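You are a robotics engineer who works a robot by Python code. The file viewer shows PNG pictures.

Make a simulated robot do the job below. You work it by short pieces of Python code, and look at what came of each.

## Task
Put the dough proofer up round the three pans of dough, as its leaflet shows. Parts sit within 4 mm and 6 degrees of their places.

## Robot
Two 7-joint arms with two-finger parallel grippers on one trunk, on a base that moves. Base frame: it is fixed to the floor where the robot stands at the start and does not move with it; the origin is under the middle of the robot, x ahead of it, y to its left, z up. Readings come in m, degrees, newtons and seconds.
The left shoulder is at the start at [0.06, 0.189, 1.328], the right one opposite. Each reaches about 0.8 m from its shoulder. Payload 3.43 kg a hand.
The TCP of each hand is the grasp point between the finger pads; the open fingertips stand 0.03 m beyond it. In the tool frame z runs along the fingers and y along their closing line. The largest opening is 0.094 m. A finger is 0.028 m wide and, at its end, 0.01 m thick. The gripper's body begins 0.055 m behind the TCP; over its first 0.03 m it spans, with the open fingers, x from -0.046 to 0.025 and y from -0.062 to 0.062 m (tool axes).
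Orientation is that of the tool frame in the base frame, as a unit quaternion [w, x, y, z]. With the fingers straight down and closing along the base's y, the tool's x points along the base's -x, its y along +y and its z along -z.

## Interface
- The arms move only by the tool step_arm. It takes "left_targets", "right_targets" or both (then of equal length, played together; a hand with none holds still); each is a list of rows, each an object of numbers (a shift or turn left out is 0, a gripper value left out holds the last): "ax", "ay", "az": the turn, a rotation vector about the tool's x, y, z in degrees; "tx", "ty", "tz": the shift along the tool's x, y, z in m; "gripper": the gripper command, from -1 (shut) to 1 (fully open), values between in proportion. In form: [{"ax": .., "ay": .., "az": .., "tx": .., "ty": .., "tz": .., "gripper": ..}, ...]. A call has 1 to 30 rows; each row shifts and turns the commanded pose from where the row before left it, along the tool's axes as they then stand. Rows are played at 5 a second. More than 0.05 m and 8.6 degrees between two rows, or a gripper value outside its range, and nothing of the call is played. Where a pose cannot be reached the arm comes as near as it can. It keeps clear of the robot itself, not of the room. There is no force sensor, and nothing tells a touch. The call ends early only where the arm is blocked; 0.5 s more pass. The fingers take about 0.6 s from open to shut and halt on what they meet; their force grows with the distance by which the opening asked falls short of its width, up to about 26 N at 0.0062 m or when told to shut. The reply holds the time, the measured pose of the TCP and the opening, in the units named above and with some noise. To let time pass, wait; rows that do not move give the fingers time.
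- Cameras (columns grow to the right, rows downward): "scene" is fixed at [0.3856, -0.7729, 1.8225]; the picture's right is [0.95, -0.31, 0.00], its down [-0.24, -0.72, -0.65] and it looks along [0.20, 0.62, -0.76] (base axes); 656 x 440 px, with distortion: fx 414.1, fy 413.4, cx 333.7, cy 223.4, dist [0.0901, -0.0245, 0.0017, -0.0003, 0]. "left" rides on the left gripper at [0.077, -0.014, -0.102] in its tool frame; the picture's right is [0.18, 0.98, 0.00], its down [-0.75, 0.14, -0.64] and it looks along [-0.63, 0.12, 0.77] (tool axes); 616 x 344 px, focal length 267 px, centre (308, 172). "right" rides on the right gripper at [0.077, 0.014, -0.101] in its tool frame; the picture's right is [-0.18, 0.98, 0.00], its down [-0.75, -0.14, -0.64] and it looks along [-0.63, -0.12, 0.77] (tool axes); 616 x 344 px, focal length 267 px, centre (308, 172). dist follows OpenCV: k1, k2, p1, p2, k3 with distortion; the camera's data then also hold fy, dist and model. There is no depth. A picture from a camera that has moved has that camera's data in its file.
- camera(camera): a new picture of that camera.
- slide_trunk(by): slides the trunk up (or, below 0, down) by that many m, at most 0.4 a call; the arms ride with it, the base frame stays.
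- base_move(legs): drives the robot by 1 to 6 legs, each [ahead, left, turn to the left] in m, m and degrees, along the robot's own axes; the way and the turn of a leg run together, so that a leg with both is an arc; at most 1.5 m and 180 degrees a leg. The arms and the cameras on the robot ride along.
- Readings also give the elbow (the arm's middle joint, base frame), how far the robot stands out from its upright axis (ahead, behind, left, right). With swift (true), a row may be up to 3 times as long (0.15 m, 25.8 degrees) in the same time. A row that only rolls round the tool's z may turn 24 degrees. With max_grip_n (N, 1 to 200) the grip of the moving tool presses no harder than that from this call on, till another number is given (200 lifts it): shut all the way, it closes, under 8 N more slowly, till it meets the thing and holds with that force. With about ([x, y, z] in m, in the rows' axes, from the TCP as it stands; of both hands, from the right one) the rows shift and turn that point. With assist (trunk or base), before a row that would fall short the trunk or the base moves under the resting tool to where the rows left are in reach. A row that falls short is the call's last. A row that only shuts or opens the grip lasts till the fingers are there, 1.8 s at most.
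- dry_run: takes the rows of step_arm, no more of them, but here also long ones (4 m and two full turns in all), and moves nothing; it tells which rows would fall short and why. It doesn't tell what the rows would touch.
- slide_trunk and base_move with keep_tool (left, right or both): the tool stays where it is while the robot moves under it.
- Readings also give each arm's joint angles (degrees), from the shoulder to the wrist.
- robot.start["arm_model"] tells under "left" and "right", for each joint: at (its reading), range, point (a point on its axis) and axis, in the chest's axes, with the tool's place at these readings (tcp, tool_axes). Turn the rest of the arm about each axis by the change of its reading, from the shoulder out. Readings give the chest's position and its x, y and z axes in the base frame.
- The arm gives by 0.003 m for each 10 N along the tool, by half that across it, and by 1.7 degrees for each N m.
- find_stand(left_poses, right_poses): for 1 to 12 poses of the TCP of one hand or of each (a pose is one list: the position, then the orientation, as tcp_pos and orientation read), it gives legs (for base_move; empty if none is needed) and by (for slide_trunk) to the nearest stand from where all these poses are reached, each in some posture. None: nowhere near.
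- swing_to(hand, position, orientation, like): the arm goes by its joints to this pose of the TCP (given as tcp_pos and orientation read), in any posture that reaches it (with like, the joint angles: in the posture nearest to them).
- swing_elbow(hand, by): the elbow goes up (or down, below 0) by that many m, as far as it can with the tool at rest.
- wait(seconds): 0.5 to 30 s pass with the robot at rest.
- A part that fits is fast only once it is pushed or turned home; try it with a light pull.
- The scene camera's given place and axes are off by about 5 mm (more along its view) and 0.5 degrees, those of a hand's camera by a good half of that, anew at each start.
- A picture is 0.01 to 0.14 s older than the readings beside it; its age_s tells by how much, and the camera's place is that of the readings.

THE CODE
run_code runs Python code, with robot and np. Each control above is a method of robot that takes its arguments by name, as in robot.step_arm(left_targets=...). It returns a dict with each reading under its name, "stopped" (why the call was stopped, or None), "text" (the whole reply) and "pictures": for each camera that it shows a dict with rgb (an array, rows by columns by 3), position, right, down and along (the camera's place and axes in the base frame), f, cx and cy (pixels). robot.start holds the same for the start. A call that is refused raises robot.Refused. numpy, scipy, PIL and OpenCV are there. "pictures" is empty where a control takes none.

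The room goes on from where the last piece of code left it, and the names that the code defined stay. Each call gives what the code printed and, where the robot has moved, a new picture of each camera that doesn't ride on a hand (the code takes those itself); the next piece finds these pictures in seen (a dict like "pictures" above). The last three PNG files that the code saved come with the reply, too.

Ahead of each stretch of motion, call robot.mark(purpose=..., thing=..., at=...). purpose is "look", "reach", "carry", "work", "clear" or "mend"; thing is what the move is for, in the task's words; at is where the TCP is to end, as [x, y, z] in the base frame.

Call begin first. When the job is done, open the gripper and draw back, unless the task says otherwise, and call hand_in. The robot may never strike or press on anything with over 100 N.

Request:
begin()

```text
The code runs in /workdir/runs/start0.
time: 0.0
left_tcp_pos: [0.5154, 0.143, 1.1106]
left_orientation: [0.0, 0.001, 1.0, 0.0]
left_width: 0.0941
left_joint angles: [-5.6, 46.4, 5.3, 90.2, 0.0, 38.0, 5.6]
left_elbow: [0.3233, 0.1607, 1.5061]
right_tcp_pos: [0.2943, -0.4606, 1.1978]
right_orientation: [-0.002, 0.0, 1.0, 0.0]
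right_width: 0.0939
right_joint angles: [49.5, 13.5, 22.2, 104.8, 0.0, 39.5, -49.5]
right_elbow: [0.161, -0.3095, 1.5923]
trunk travel left (down, up): [-0.9, 0.09]
robot x, y, heading: [-0.0033, -0.0023, -0.1]
stands out: [0.561, 0.23, 0.259, 0.523]
chest position: [0.0028, -0.001, 1.3283]
chest axes: [[1.0, 0.0, -0.0016], [0.0, 1.0, 0.0009], [0.0016, -0.0009, 1.0]]
at 0 s; pictures: scene
```

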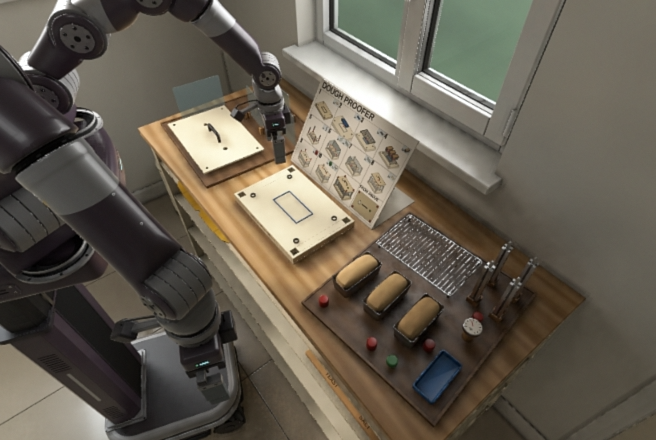

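```python
from PIL import Image
import cv2, json
print(robot.start.keys())
print(robot.start['text'])
print(robot.start['arm_model'])
P={}
for c in ['scene','left','right']:
    r=robot.camera(camera=c)
    p=r['pictures'][c]; P[c]=p
    print(c,{k:v for k,v in p.items() if k!='rgb'})
    im=Image.fromarray(p['rgb']); im=im.resize((im.width*2,im.height*2),Image.LANCZOS); im.save(f'{c}0.png')
```

```text
dict_keys(['stopped', 'text', 'time', 'left_tcp_pos', 'left_orientation', 'left_width', 'left_joint angles', 'left_elbow', 'right_tcp_pos', 'right_orientation', 'right_width', 'right_joint angles', 'right_elbow', 'trunk travel left (down, up)', 'robot x, y, heading', 'stands out', 'chest position', 'chest axes', 'pictures', 'arm_model'])
time: 0.0
left_tcp_pos: [0.5154, 0.143, 1.1106]
left_orientation: [0.0, 0.001, 1.0, 0.0]
left_width: 0.0941
left_joint angles: [-5.6, 46.4, 5.3, 90.2, 0.0, 38.0, 5.6]
left_elbow: [0.3233, 0.1607, 1.5061]
right_tcp_pos: [0.2943, -0.4606, 1.1978]
right_orientation: [-0.002, 0.0, 1.0, 0.0]
right_width: 0.0939
right_joint angles: [49.5, 13.5, 22.2, 104.8, 0.0, 39.5, -49.5]
right_elbow: [0.161, -0.3095, 1.5923]
trunk travel left (down, up): [-0.9, 0.09]
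robot x, y, heading: [-0.0033, -0.0023, -0.1]
stands out: [0.561, 0.23, 0.259, 0.523]
chest position: [0.0028, -0.001, 1.3283]
chest axes: [[1.0, 0.0, -0.0016], [0.0, 1.0, 0.0009], [0.0016, -0.0009, 1.0]]
{'left': {'at': [-5.59, 46.39, 5.32, 90.22, 0.02, 38.02, 5.57], 'range': [[-129.0, 129.0], [-18.0, 155.0], [-26.0, 95.0], [2.0, 147.0], [-164.0, 164.0], [-115.0, 55.0], [-172.0, 172.0]], 'point': [[0.058, 0.1899, -0.0997], [0.0579, 0.19, 0.0003], [0.1721, 0.1789, 0.11], [0.3174, 0.1647, 0.1814], [0.3978, 0.1568, 0.1348], [0.5109, 0.1457, -0.0098], [0.511, 0.1456, -0.0798]], 'axis': [[-0.0016, 0.0009, 1.0], [0.0974, 0.9952, -0.0007], [0.0974, 0.9952, -0.0007], [0.0974, 0.9952, -0.0007], [-0.615, 0.0607, 0.7862], [0.0971, 0.9953, -0.0009], [-0.0025, 0.0011, 1.0]], 'slides': [False, False, False, False, False, False, False], 'tcp': [0.5114, 0.1454, -0.2148], 'tool_axes': [[-1.0, 0.0001, -0.0025], [0.0001, 1.0, -0.0011], [0.0025, -0.0011, -1.0]]}, 'right': {'at': [49.49, 13.48, 22.21, 104.75, 0.03, 39.52, -49.52], 'range': [[-129.0, 129.0], [-18.0, 155.0], [-26.0, 95.0], [2.0, 147.0], [-164.0, 164.0], [-115.0, 55.0], [-172.0, 172.0]], 'point': [[0.058, -0.1878, -0.0993], [0.0579, -0.1877, 0.0007], [0.0817, -0.2157, 0.1551], [0.16, -0.3074, 0.264], [0.2132, -0.3697, 0.2195], [0.2895, -0.4589, 0.0779], [0.2897, -0.4589, 0.0079]], 'axis': [[0.0016, -0.0009, -1.0], [0.7603, 0.6496, 0.0007], [0.7603, 0.6496, 0.0007], [0.7603, 0.6496, 0.0007], [0.4149, -0.4848, -0.7699], [0.7606, 0.6492, 0.001], [0.0023, -0.0011, -1.0]], 'slides': [False, False, False, False, False, False, False], 'tcp': [0.29, -0.4591, -0.1271], 'tool_axes': [[-1.0, -0.0001, -0.0023], [-0.0001, 1.0, -0.0011], [0.0023, -0.0011, -1.0]]}}
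scene {'position': array([ 0.3856, -0.7729,  1.8225]), 'right': array([ 0.9505, -0.3108,  0.    ]), 'down': array([-0.2355, -0.7202, -0.6526]), 'along': array([ 0.2029,  0.6203, -0.7577]), 'f': 414.1, 'cx': 333.7, 'cy': 223.4, 'fy': 413.4, 'dist': array([ 0.0901, -0.0245,  0.0017, -0.0003,  0.    ]), 'model': 'radial', 'age_s': 0.075}
left {'position': array([0.437 , 0.1299, 1.2126]), 'right': array([-1.842e-01,  9.829e-01,  7.000e-04]), 'down': array([0.7539, 0.1409, 0.6417]), 'along': array([ 0.6307,  0.1188, -0.7669]), 'f': 267.4, 'cx': 308.0, 'cy': 172.0, 'age_s': 0.064}
right {'position': array([ 0.2166, -0.4466,  1.2994]), 'right': array([1.842e-01, 9.829e-01, 6.000e-04]), 'down': array([ 0.754 , -0.1417,  0.6414]), 'along': array([ 0.6305, -0.1176, -0.7672]), 'f': 267.4, 'cx': 308.0, 'cy': 172.0, 'age_s': 0.087}
at 0 s; pictures: scene0.png, left0.png, right0.png
```

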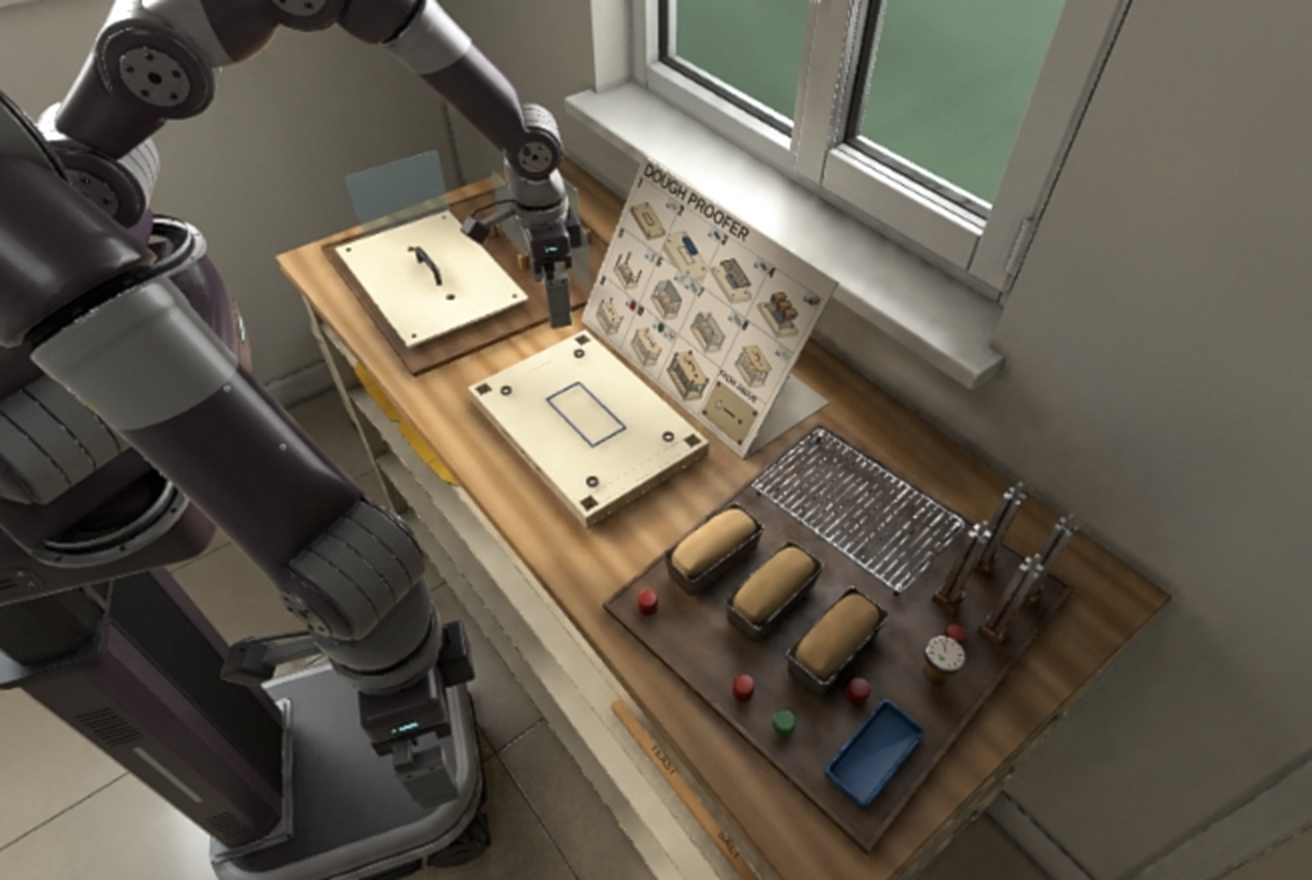

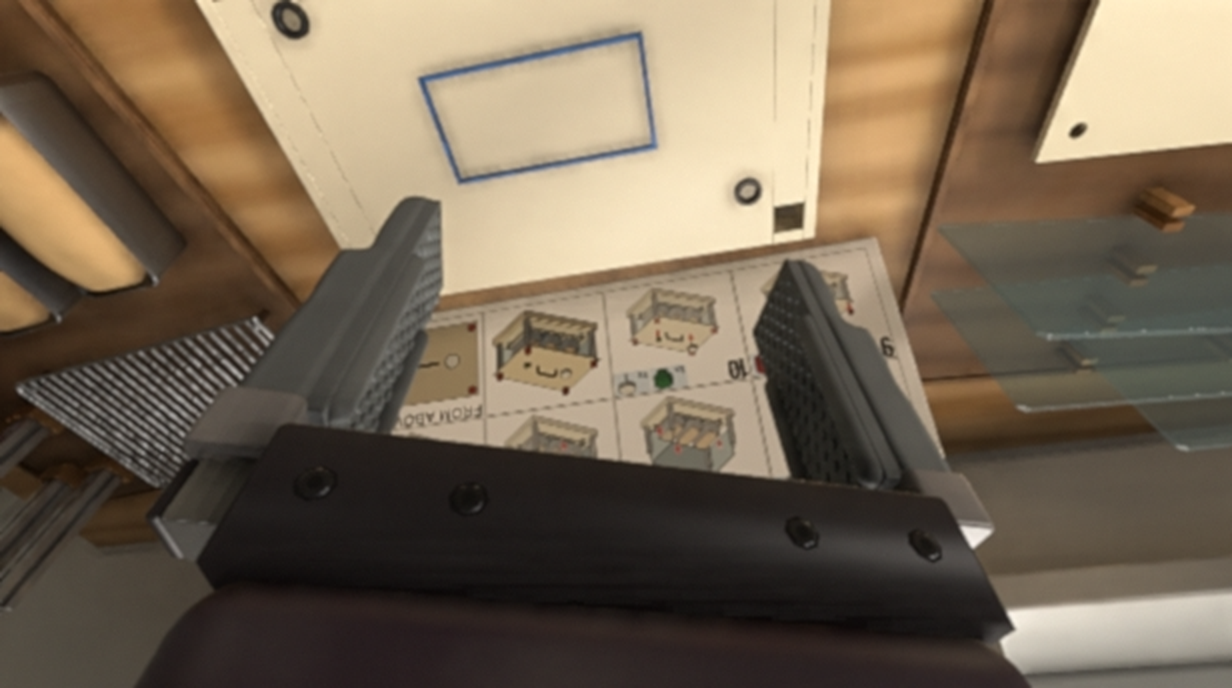

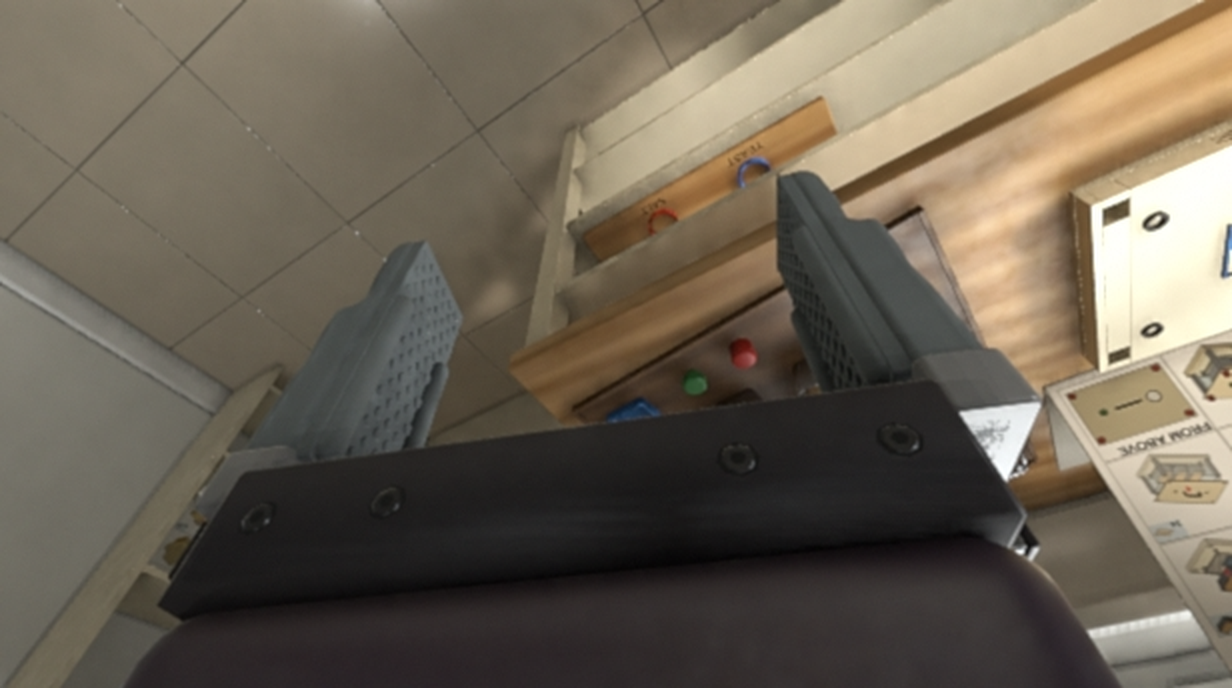

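```python
def grab(c,n=8):
    ps=[robot.camera(camera=c)['pictures'][c] for _ in range(n)]
    p=dict(ps[-1]); p['rgb']=np.mean([q['rgb'].astype(np.float32) for q in ps],0)
    for k in ['position','right','down','along']:
        p[k]=np.mean([q[k] for q in ps],0)
    return p
def crop(p,box,s,name,rot=False,gain=1.0,gamma=1.0):
    a=p['rgb'] if isinstance(p,dict) else p
    x0,y0,x1,y1=box
    a=np.asarray(a,np.float32)[y0:y1,x0:x1]
    a=cv2.resize(a,None,fx=s,fy=s,interpolation=cv2.INTER_CUBIC)
    a=np.clip(a*gain,0,255); a=255*(a/255)**gamma
    if rot: a=a[::-1,::-1]
    Image.fromarray(a.astype(np.uint8)).save(name)
S0=grab('scene',12); L0=grab('left',8); R0=grab('right',8)
crop(S0,(280,70,430,235),7,'a.png')
crop(S0,(295,200,560,430),5,'b.png',gamma=0.8)
crop(S0,(130,60,310,200),7,'c.png',gamma=0.8)
```

```text
at 0 s; pictures: a.png, b.png, c.png
```

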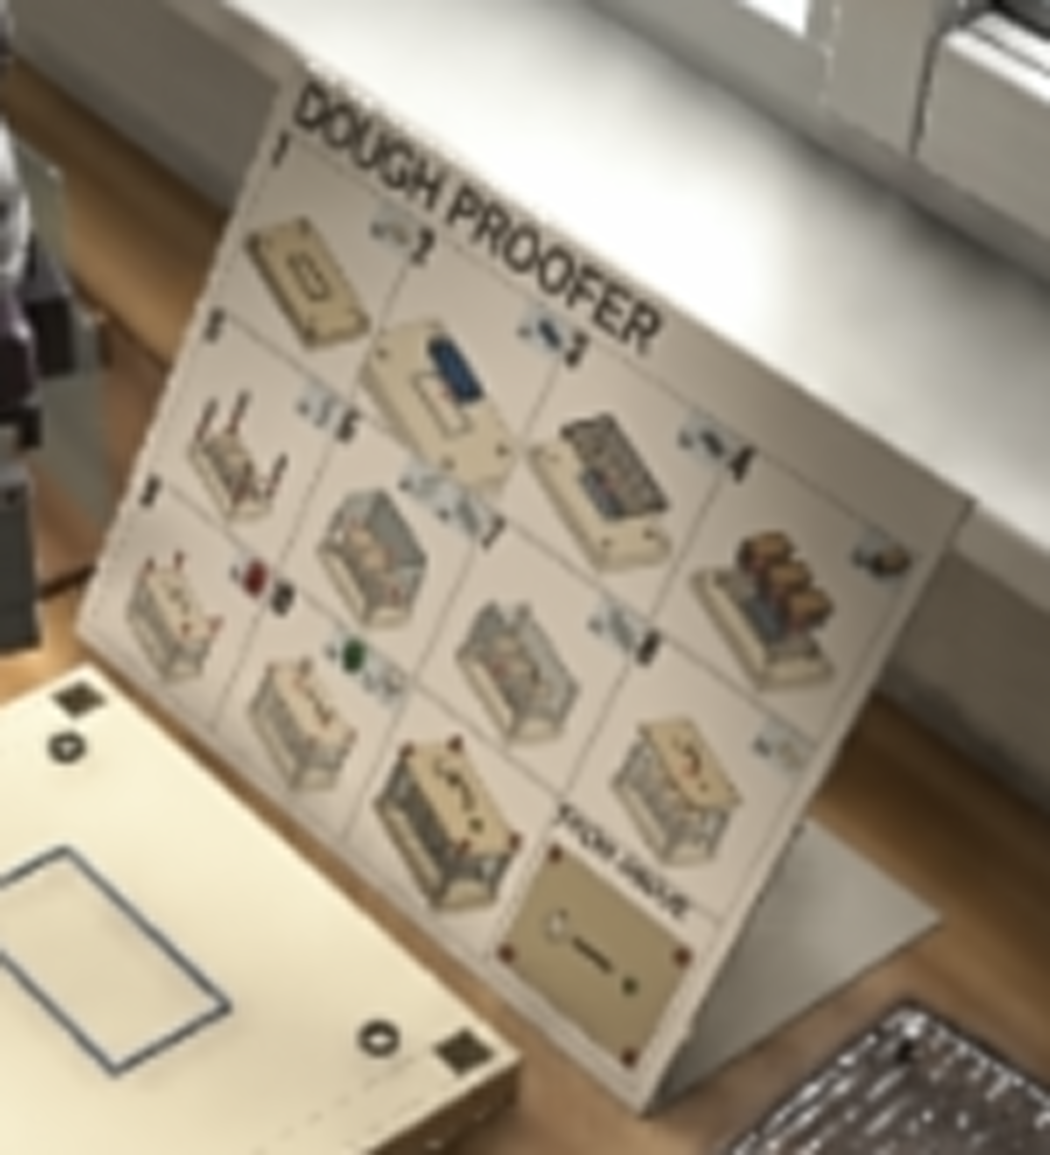

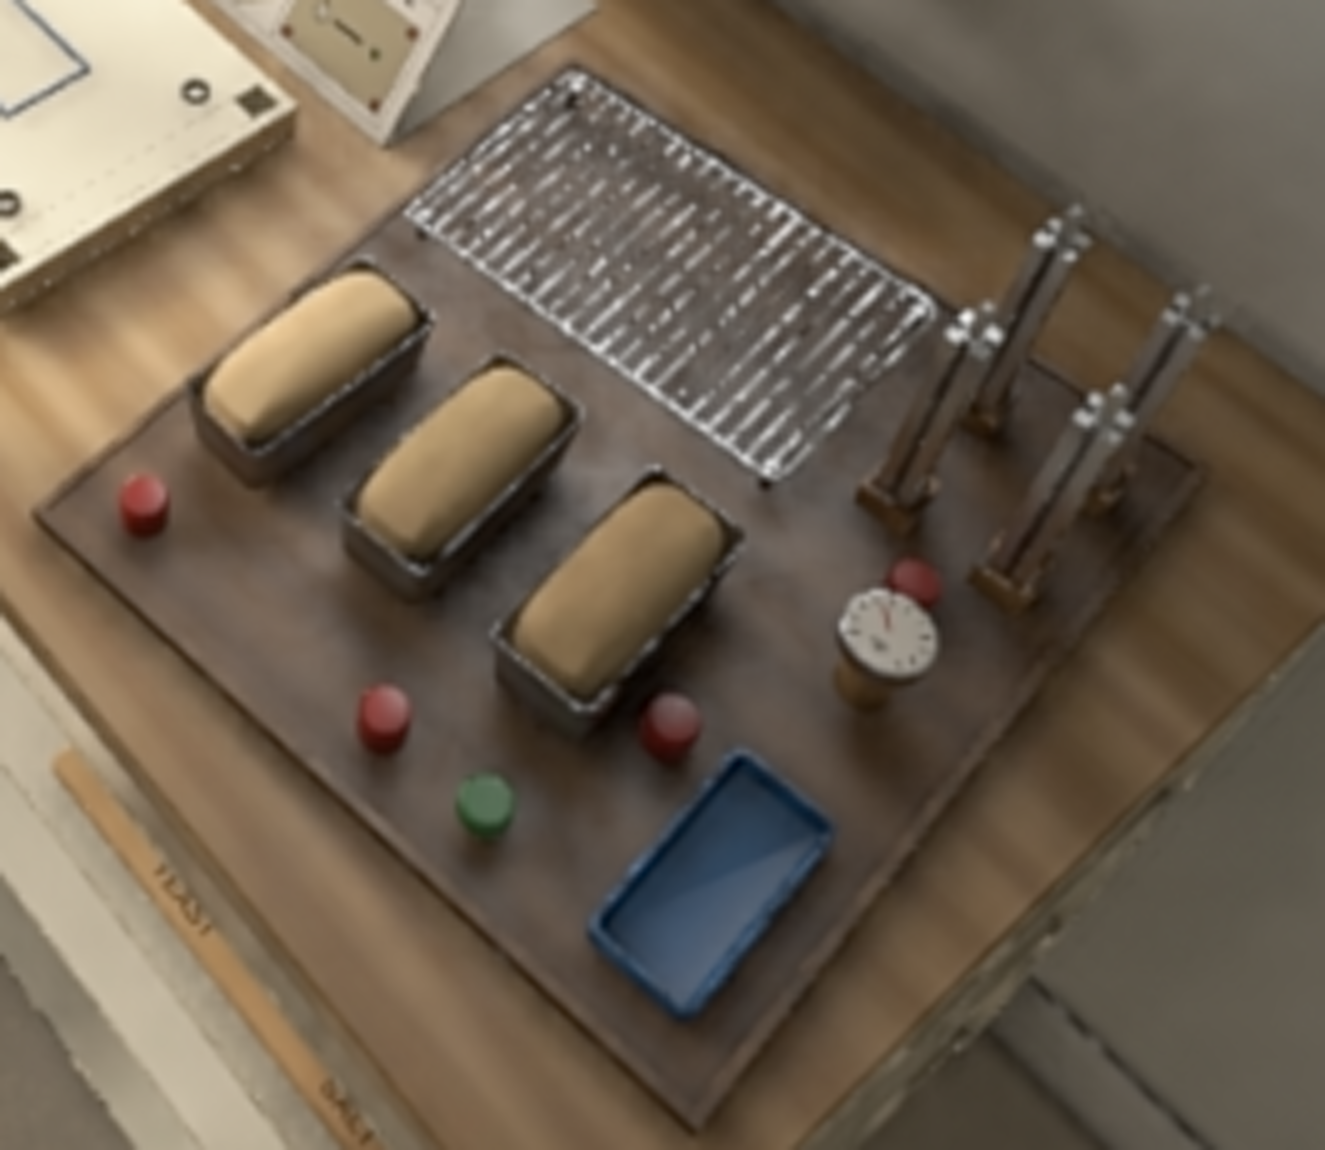

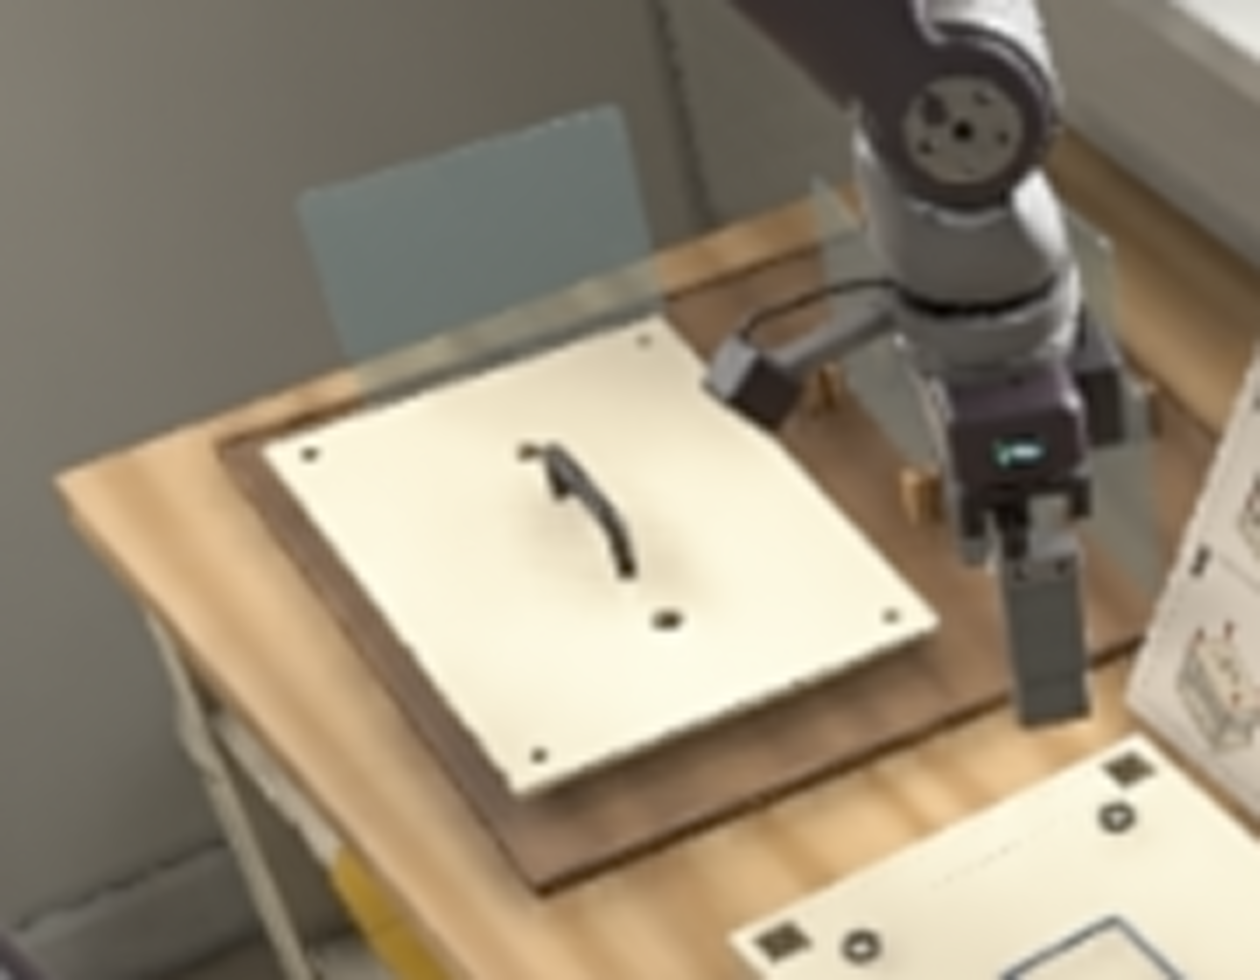

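```python
from scipy.spatial.transform import Rotation as Rot
from scipy.optimize import least_squares
np.set_printoptions(precision=4,suppress=True,linewidth=160)
def KD(p):
    return np.array([[p['f'],0,p['cx']],[0,p.get('fy',p['f']),p['cy']],[0,0,1.]]), np.array(p.get('dist',np.zeros(5)),float)
def Rc(p):
    M=np.array([p['right'],p['down'],p['along']],float); U,s,Vt=np.linalg.svd(M); return U@Vt
def ray(p,uv):
    K,D=KD(p); n=cv2.undistortPoints(np.array([[uv]],float),K,D)[0,0]
    d=Rc(p).T@np.array([n[0],n[1],1.]); return np.array(p['position'],float),d/np.linalg.norm(d)
def onz(p,uv,z):
    o,d=ray(p,uv); return o+d*(z-o[2])/d[2]
def onplane(p,uv,q,n):
    o,d=ray(p,uv); return o+d*np.dot(q-o,n)/np.dot(d,n)
def proj(p,X):
    X=np.atleast_2d(np.array(X,float)); K,D=KD(p); Y=(X-p['position'])@Rc(p).T
    return cv2.projectPoints(Y,np.zeros(3),np.zeros(3),K,D)[0][:,0]
def tri(*obs):
    A=np.zeros((3,3));b=np.zeros(3);rs=[ray(p,uv) for p,uv in obs]
    for o,d in rs:
        M=np.eye(3)-np.outer(d,d);A+=M;b+=M@o
    X=np.linalg.solve(A,b)
    return X,[round(float(np.linalg.norm(np.cross(X-o,d)))*1000,1) for o,d in rs]
def gcrop(p,box,s,name,gamma=1.0,gain=1.0,step=10,pts=None,lines=None):
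    a=p['rgb'];x0,y0,x1,y1=box
    a=np.asarray(a,np.float32)[y0:y1,x0:x1]
    a=cv2.resize(a,None,fx=s,fy=s,interpolation=cv2.INTER_CUBIC)
    a=np.clip(a*gain,0,255);a=np.ascontiguousarray((255*(a/255)**gamma).astype(np.uint8))
    T=lambda u,v:(int(round((u-x0+.5)*s-.5)),int(round((v-y0+.5)*s-.5)))
    if step:
        for u in range((x0//step+1)*step,x1,step):
            x=T(u,0)[0];cv2.line(a,(x,0),(x,8),(255,255,0),1);cv2.putText(a,str(u),(x-12,20),0,0.38,(255,255,0),1)
        for v in range((y0//step+1)*step,y1,step):
            y=T(0,v)[1];cv2.line(a,(0,y),(8,y),(255,255,0),1);cv2.putText(a,str(v),(10,y+4),0,0.38,(255,255,0),1)
    if pts is not None:
        for u,v in proj(p,pts): cv2.drawMarker(a,T(u,v),(255,0,255),cv2.MARKER_CROSS,9,1)
    if lines is not None:
        for L in lines:
            q=proj(p,L)
            for i in range(len(q)-1): cv2.line(a,T(*q[i]),T(*q[i+1]),(0,255,255),1,cv2.LINE_AA)
    Image.fromarray(a).save(name)
# rough features
print('ring back-left',tri((S0,(289.6,176.2)),(L0,(373.6,95.2))))
print('ring front-right',tri((S0,(296.2,240.3)),(L0,(145,9.5)),(R0,(577.5,110))))
print('ring back-right',tri((S0,(333.7,218.2)),(R0,(576,164.5))))
print('blue BL',tri((S0,(289.0,190.7)),(L0,(327.5,73))))
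print('blue BR',tri((S0,(312.3,213.3)),(L0,(229.5,90.5))))
print('blue FR',tri((S0,(296.2,222.8)),(L0,(210,39))))
print('blue FL',tri((S0,(273,200)),(L0,(319.5,17))))
print('green',tri((S0,(391.8,360)),(R0,(347,191))))
crop(L0,(180,110,480,260),4,'a.png',rot=True)
crop(R0,(500,150,616,330),6,'b.png',rot=True)
crop(L0,(430,0,616,250),5,'c.png',rot=True,gamma=0.8)
```

```text
ring back-left (array([0.564 , 0.2405, 0.8817]), [1.3, 1.3])
ring front-right (array([ 0.5147, -0.0307,  0.8806]), [0.9, 4.1, 3.9])
ring back-right (array([0.6456, 0.0235, 0.8752]), [0.8, 0.8])
blue BL (array([0.5462, 0.175 , 0.8818]), [2.1, 2.1])
blue BR (array([0.5901, 0.0568, 0.883 ]), [2.5, 2.5])
blue FR (array([0.5333, 0.035 , 0.8819]), [2.0, 2.0])
blue FL (array([0.4891, 0.153 , 0.8783]), [2.4, 2.4])
green (array([ 0.6383, -0.4374,  0.8713]), [0.1, 0.1])
at 0 s; pictures: a.png, b.png, c.png
```

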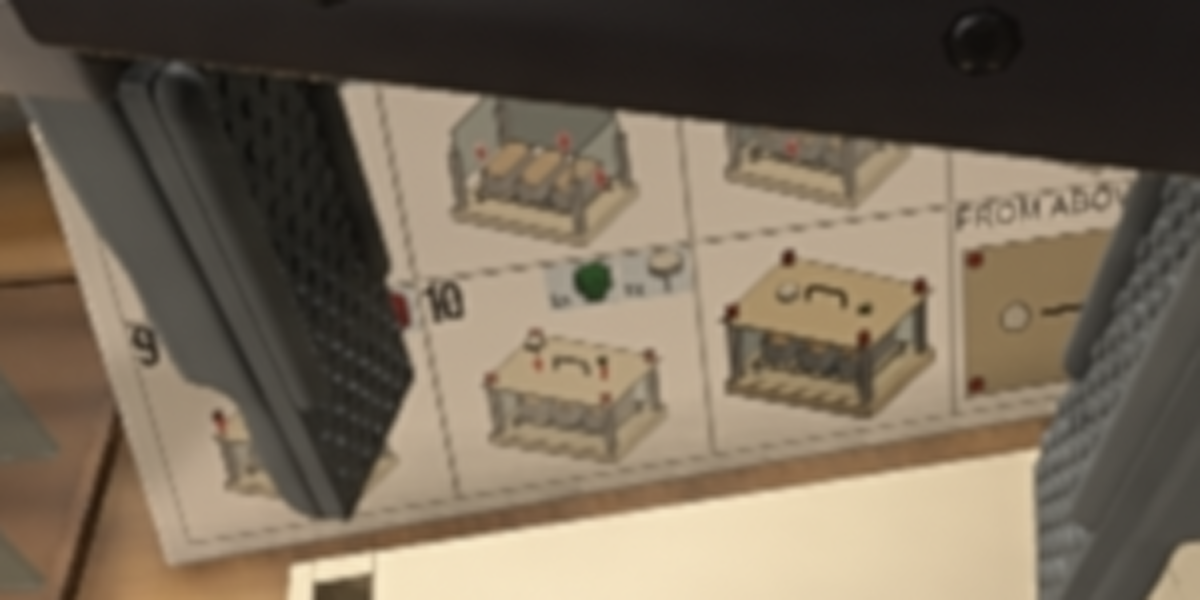

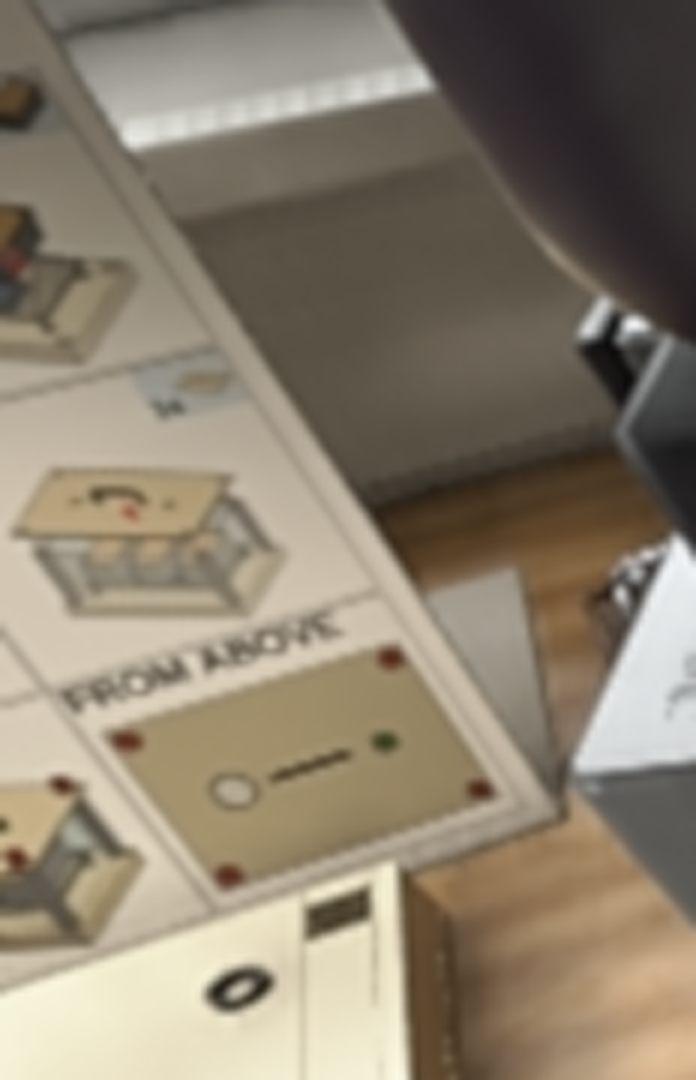

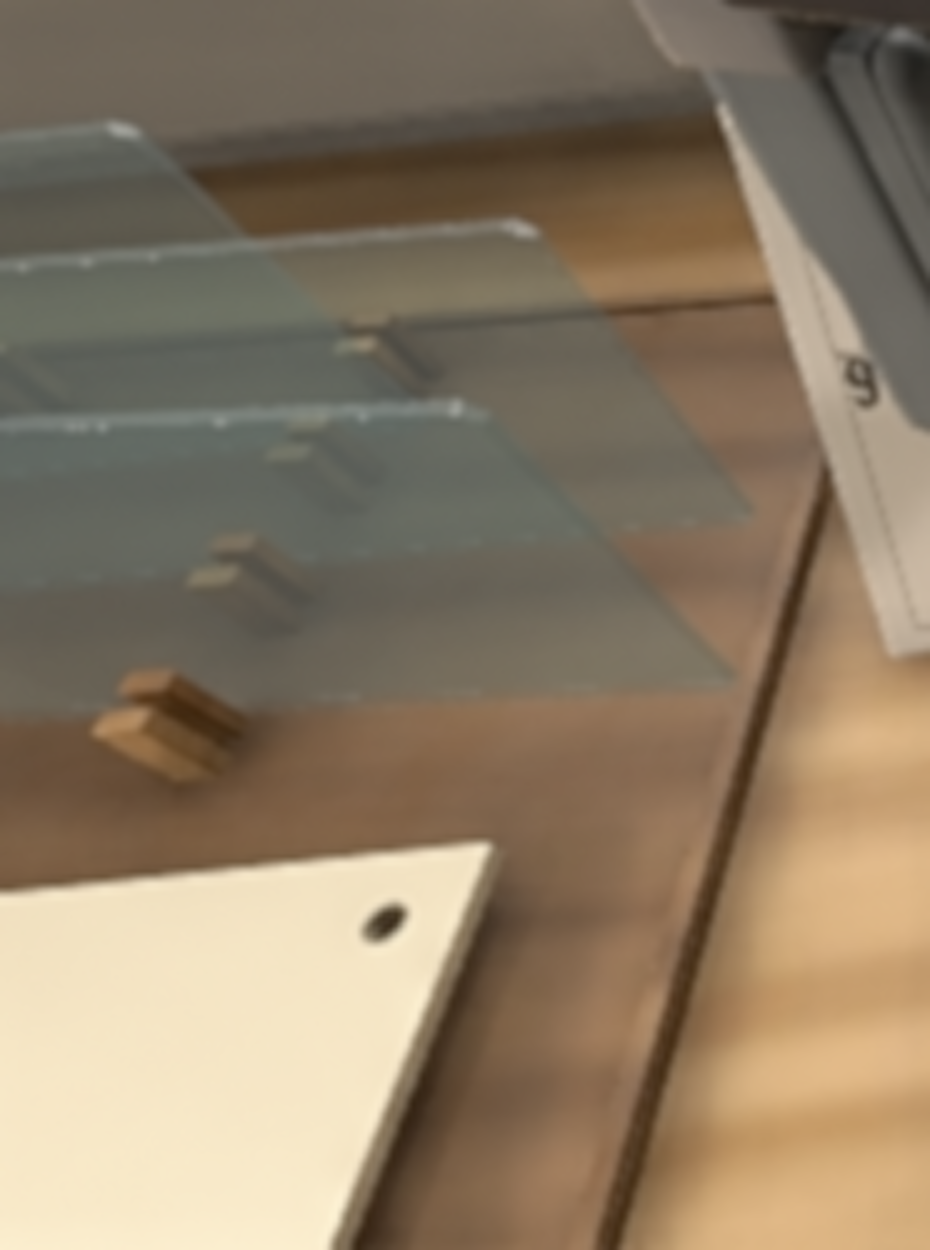

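```python
TH=np.radians(20.7)
EX=np.array([np.cos(TH),np.sin(TH),0]);EY=np.array([-np.sin(TH),np.cos(TH),0]);EZ=np.array([0,0,1.])
def W(a,b,z): return a*EX+b*EY+z*EZ      # table frame -> base frame
def Tb(X): X=np.array(X); return np.stack([X@EX,X@EY,X@EZ],-1)
def rect(p,o,e1,e2,w,h,res):
    n1=int(w/res);n2=int(h/res)
    i,j=np.meshgrid(np.arange(n1),np.arange(n2))
    X=o+np.outer(i.ravel()*res,e1)+np.outer(j.ravel()*res,e2)
    K,D=KD(p);Y=(X-p['position'])@Rc(p).T
    x=Y[:,0]/Y[:,2];y=Y[:,1]/Y[:,2];r2=x*x+y*y
    k=1+D[0]*r2+D[1]*r2*r2
    xd=x*k+2*D[2]*x*y+D[3]*(r2+2*x*x);yd=y*k+D[2]*(r2+2*y*y)+2*D[3]*x*y
    u=K[0,0]*xd+K[0,2];v=K[1,1]*yd+K[1,2]
    bad=(Y[:,2]<=0.01)|((r2>2.0)&(D[0]!=0));u[bad]=-10
    return cv2.remap(np.asarray(p['rgb'],np.float32),u.reshape(n2,n1).astype(np.float32),v.reshape(n2,n1).astype(np.float32),cv2.INTER_CUBIC)
def top(p,z,a0,a1,b0,b1,res,name=None,gamma=1.0,step=0.05,pts=None,lines=None,gain=1.0):
    # up = +a (away), left = +b
    im=rect(p,W(a1,b1,z),-EY,-EX,b1-b0,a1-a0,res)
    im=np.ascontiguousarray((255*(np.clip(im*gain,0,255)/255)**gamma).astype(np.uint8))
    T=lambda a,b:(int(round((b1-b)/res)),int(round((a1-a)/res)))
    if step:
        for b in np.arange(np.ceil(b0/step),np.floor(b1/step)+1)*step:
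            x=T(0,b)[0];cv2.line(im,(x,0),(x,10),(255,255,0),1);cv2.putText(im,f'{b:.2f}',(x-16,22),0,0.38,(255,255,0),1)
        for a in np.arange(np.ceil(a0/step),np.floor(a1/step)+1)*step:
            y=T(a,0)[1];cv2.line(im,(0,y),(10,y),(255,255,0),1);cv2.putText(im,f'{a:.2f}',(12,y+4),0,0.38,(255,255,0),1)
    if pts is not None:
        for q in pts: cv2.drawMarker(im,T(q[0],q[1]),(255,0,255),cv2.MARKER_CROSS,11,1)
    if lines is not None:
        for L in lines:
            for i in range(len(L)-1): cv2.line(im,T(*L[i][:2]),T(*L[i+1][:2]),(0,255,255),1,cv2.LINE_AA)
    if name: Image.fromarray(im).save(name)
    return im
top(S0,0.88,0.3,1.0,-0.9,0.7,0.001,'a.png',gamma=0.8)
top(L0,0.88,0.3,1.0,-0.5,0.7,0.001,'b.png',gamma=0.8)
# leaflet
bl=tri((S0,(290.5,160.5)),(L0,(438,119)));br=tri((S0,(371.7,228.3)),(R0,(522.3,193.5)))
print(bl,br,Tb(bl[0]),Tb(br[0]))
for nm,X in [('bl',bl[0]),('br',br[0])]: print(nm,Tb(X))
for uv,b in [((320.5,78.5),Tb(bl[0])[1]),((418.5,141.3),Tb(br[0])[1])]:
    print(Tb(onplane(S0,uv,W(0,b,0),EY)))
```

```text
(array([0.596 , 0.363 , 0.8431]), [2.9, 2.9]) (array([ 0.7538, -0.0249,  0.8413]), [0.2, 0.2]) [0.6858 0.1289 0.8431] [ 0.6964 -0.2898  0.8413]
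bl [0.6858 0.1289 0.8431]
br [ 0.6964 -0.2898  0.8413]
[0.8278 0.1289 1.1071]
[ 0.8445 -0.2898  1.1028]
at 0 s; pictures: a.png, b.png
```

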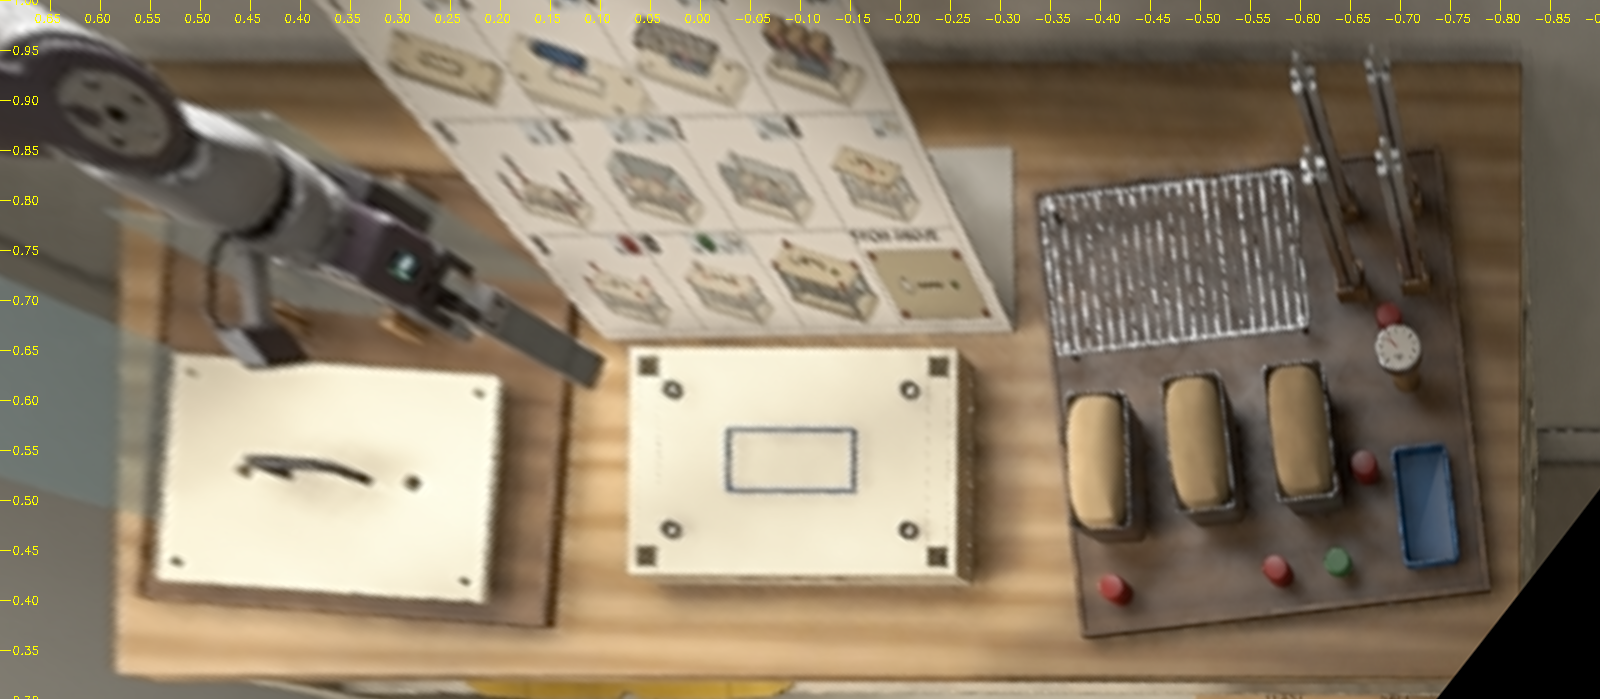

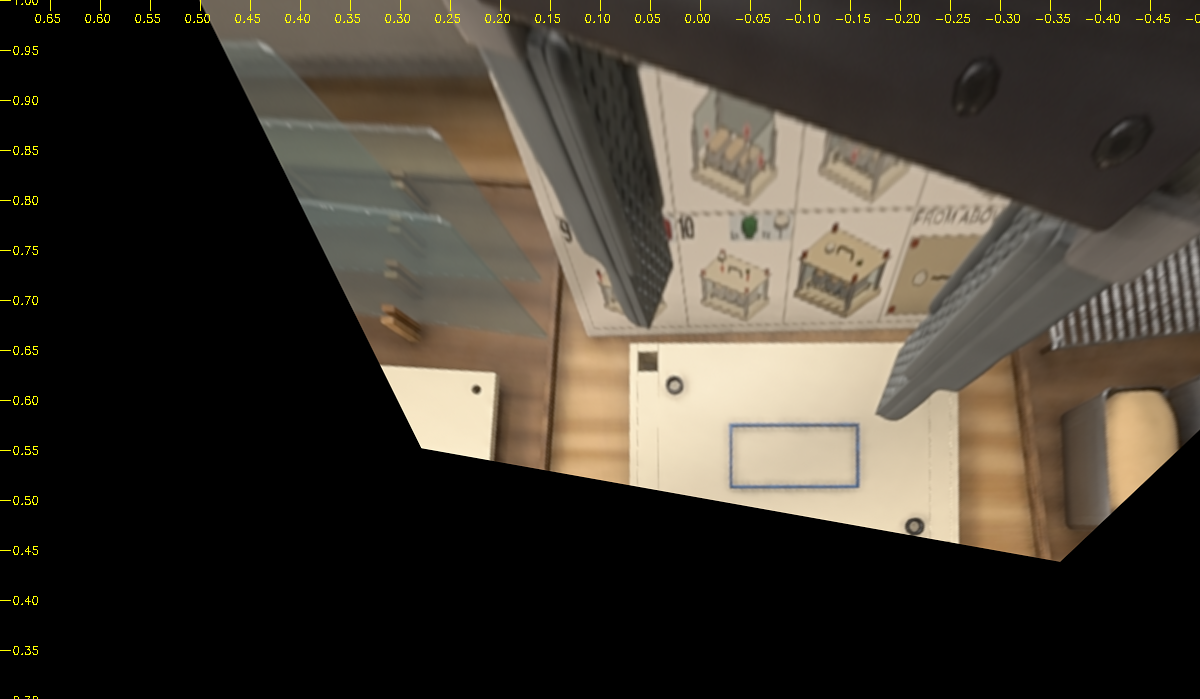

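```python
LB=W(0.69,0.135,0.84); LT=W(0.836,0.135,1.108); lup=(LT-LB)/np.linalg.norm(LT-LB)
def leaf(p,name,res=0.00033,gamma=1.0):
    im=rect(p,LT+lup*0.01,-EY,-lup,0.44,0.33,res)
    lo,hi=np.percentile(im,[0.5,97]); im=np.clip((im-lo)/(hi-lo),0,1)**gamma*255
    Image.fromarray(im.astype(np.uint8)).save(name)
S0=grab('scene',30)
leaf(S0,'a.png')
print(lup)
```

```text
[0.4475 0.1691 0.8781]
at 0 s; pictures: a.png
```

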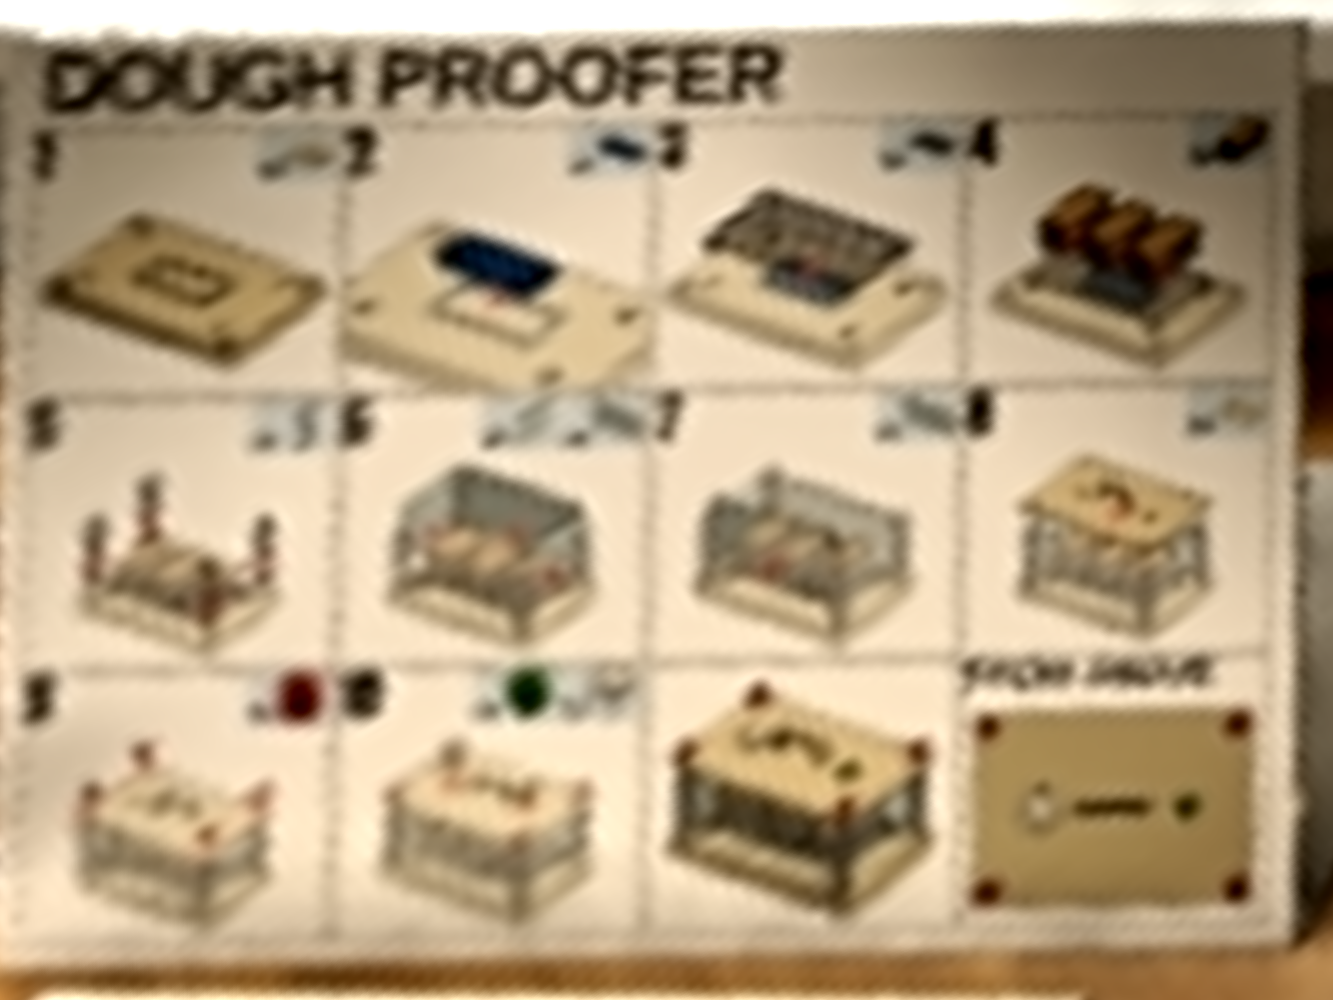

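```python
gcrop(S0,(0,200,330,440),4,'a.png',gamma=0.7,step=20)
for z in [0.1,0.15,0.2,0.25,0.3]:
    print(z,[onz(S0,uv,z)[:2] for uv in [(105,428),(231,322),(237,395),(132,343)]])
for uv in [(138,128),(584,298),(380,440)]: print('table',Tb(onz(S0,uv,0.84)))
def Rtool(yaw,tilt=0,roll=0):
    # yaw: table-frame direction (deg) in which the hand camera looks (opposite of tool x); tilt>0: fingers lean that way
    R0=np.array([[-1,0,0],[0,1,0],[0,0,-1.]])
    return Rot.from_euler('z',np.degrees(TH)+yaw,degrees=True).as_matrix()@Rot.from_euler('y',-tilt,degrees=True).as_matrix()@Rot.from_euler('x',roll,degrees=True).as_matrix()@R0
def quat(R): q=Rot.from_matrix(R).as_quat(); return [float(q[3]),float(q[0]),float(q[1]),float(q[2])]
def Rq(q): return Rot.from_quat([q[1],q[2],q[3],q[0]]).as_matrix()
def pose(a,b,z,R): return [float(x) for x in W(a,b,z)]+quat(R)
print(Rtool(0,30))
r=robot.find_stand(right_poses=[pose(0.49,-0.73,0.88,Rtool(0)),pose(0.54,-0.093,0.91,Rtool(90))]);print(r['text'])
r=robot.find_stand(right_poses=[pose(0.8,-0.70,0.97,Rtool(0))]);print(r['text'])
r=robot.find_stand(right_poses=[pose(0.635,-0.24,1.0,Rtool(0))]);print(r['text'])
```

```text
0.1 [array([-0.2807, -0.0574]), array([0.2235, 0.2225]), array([ 0.1997, -0.1018]), array([-0.1897,  0.2612])]
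0.15 [array([-0.2613, -0.0781]), array([0.2282, 0.1936]), array([ 0.2051, -0.1213]), array([-0.173 ,  0.2312])]
0.2 [array([-0.242 , -0.0989]), array([0.2329, 0.1647]), array([ 0.2105, -0.1408]), array([-0.1563,  0.2012])]
0.25 [array([-0.2227, -0.1197]), array([0.2376, 0.1358]), array([ 0.2158, -0.1602]), array([-0.1396,  0.1711])]
0.3 [array([-0.2033, -0.1405]), array([0.2423, 0.1069]), array([ 0.2212, -0.1797]), array([-0.1229,  0.1411])]
table [0.3389 0.6418 0.84  ]
table [ 0.9705 -0.8166  0.84  ]
table [ 0.3139 -0.7347  0.84  ]
[[-0.8101 -0.3535  0.4677]
 [-0.3061  0.9354  0.1767]
 [-0.5     0.     -0.866 ]]
legs: [[0.075, -0.225, 0.0], [0.0, 0.0, 60.0]]
by: -0.2
legs: [[0.75, -0.9, 0.0], [0.0, 0.0, 90.0]]
by: -0.1
legs: [[0.075, 0.0, 0.0], [0.0, 0.0, 30.0]]
by: -0.1
at 0 s; pictures: scene, a.png
```

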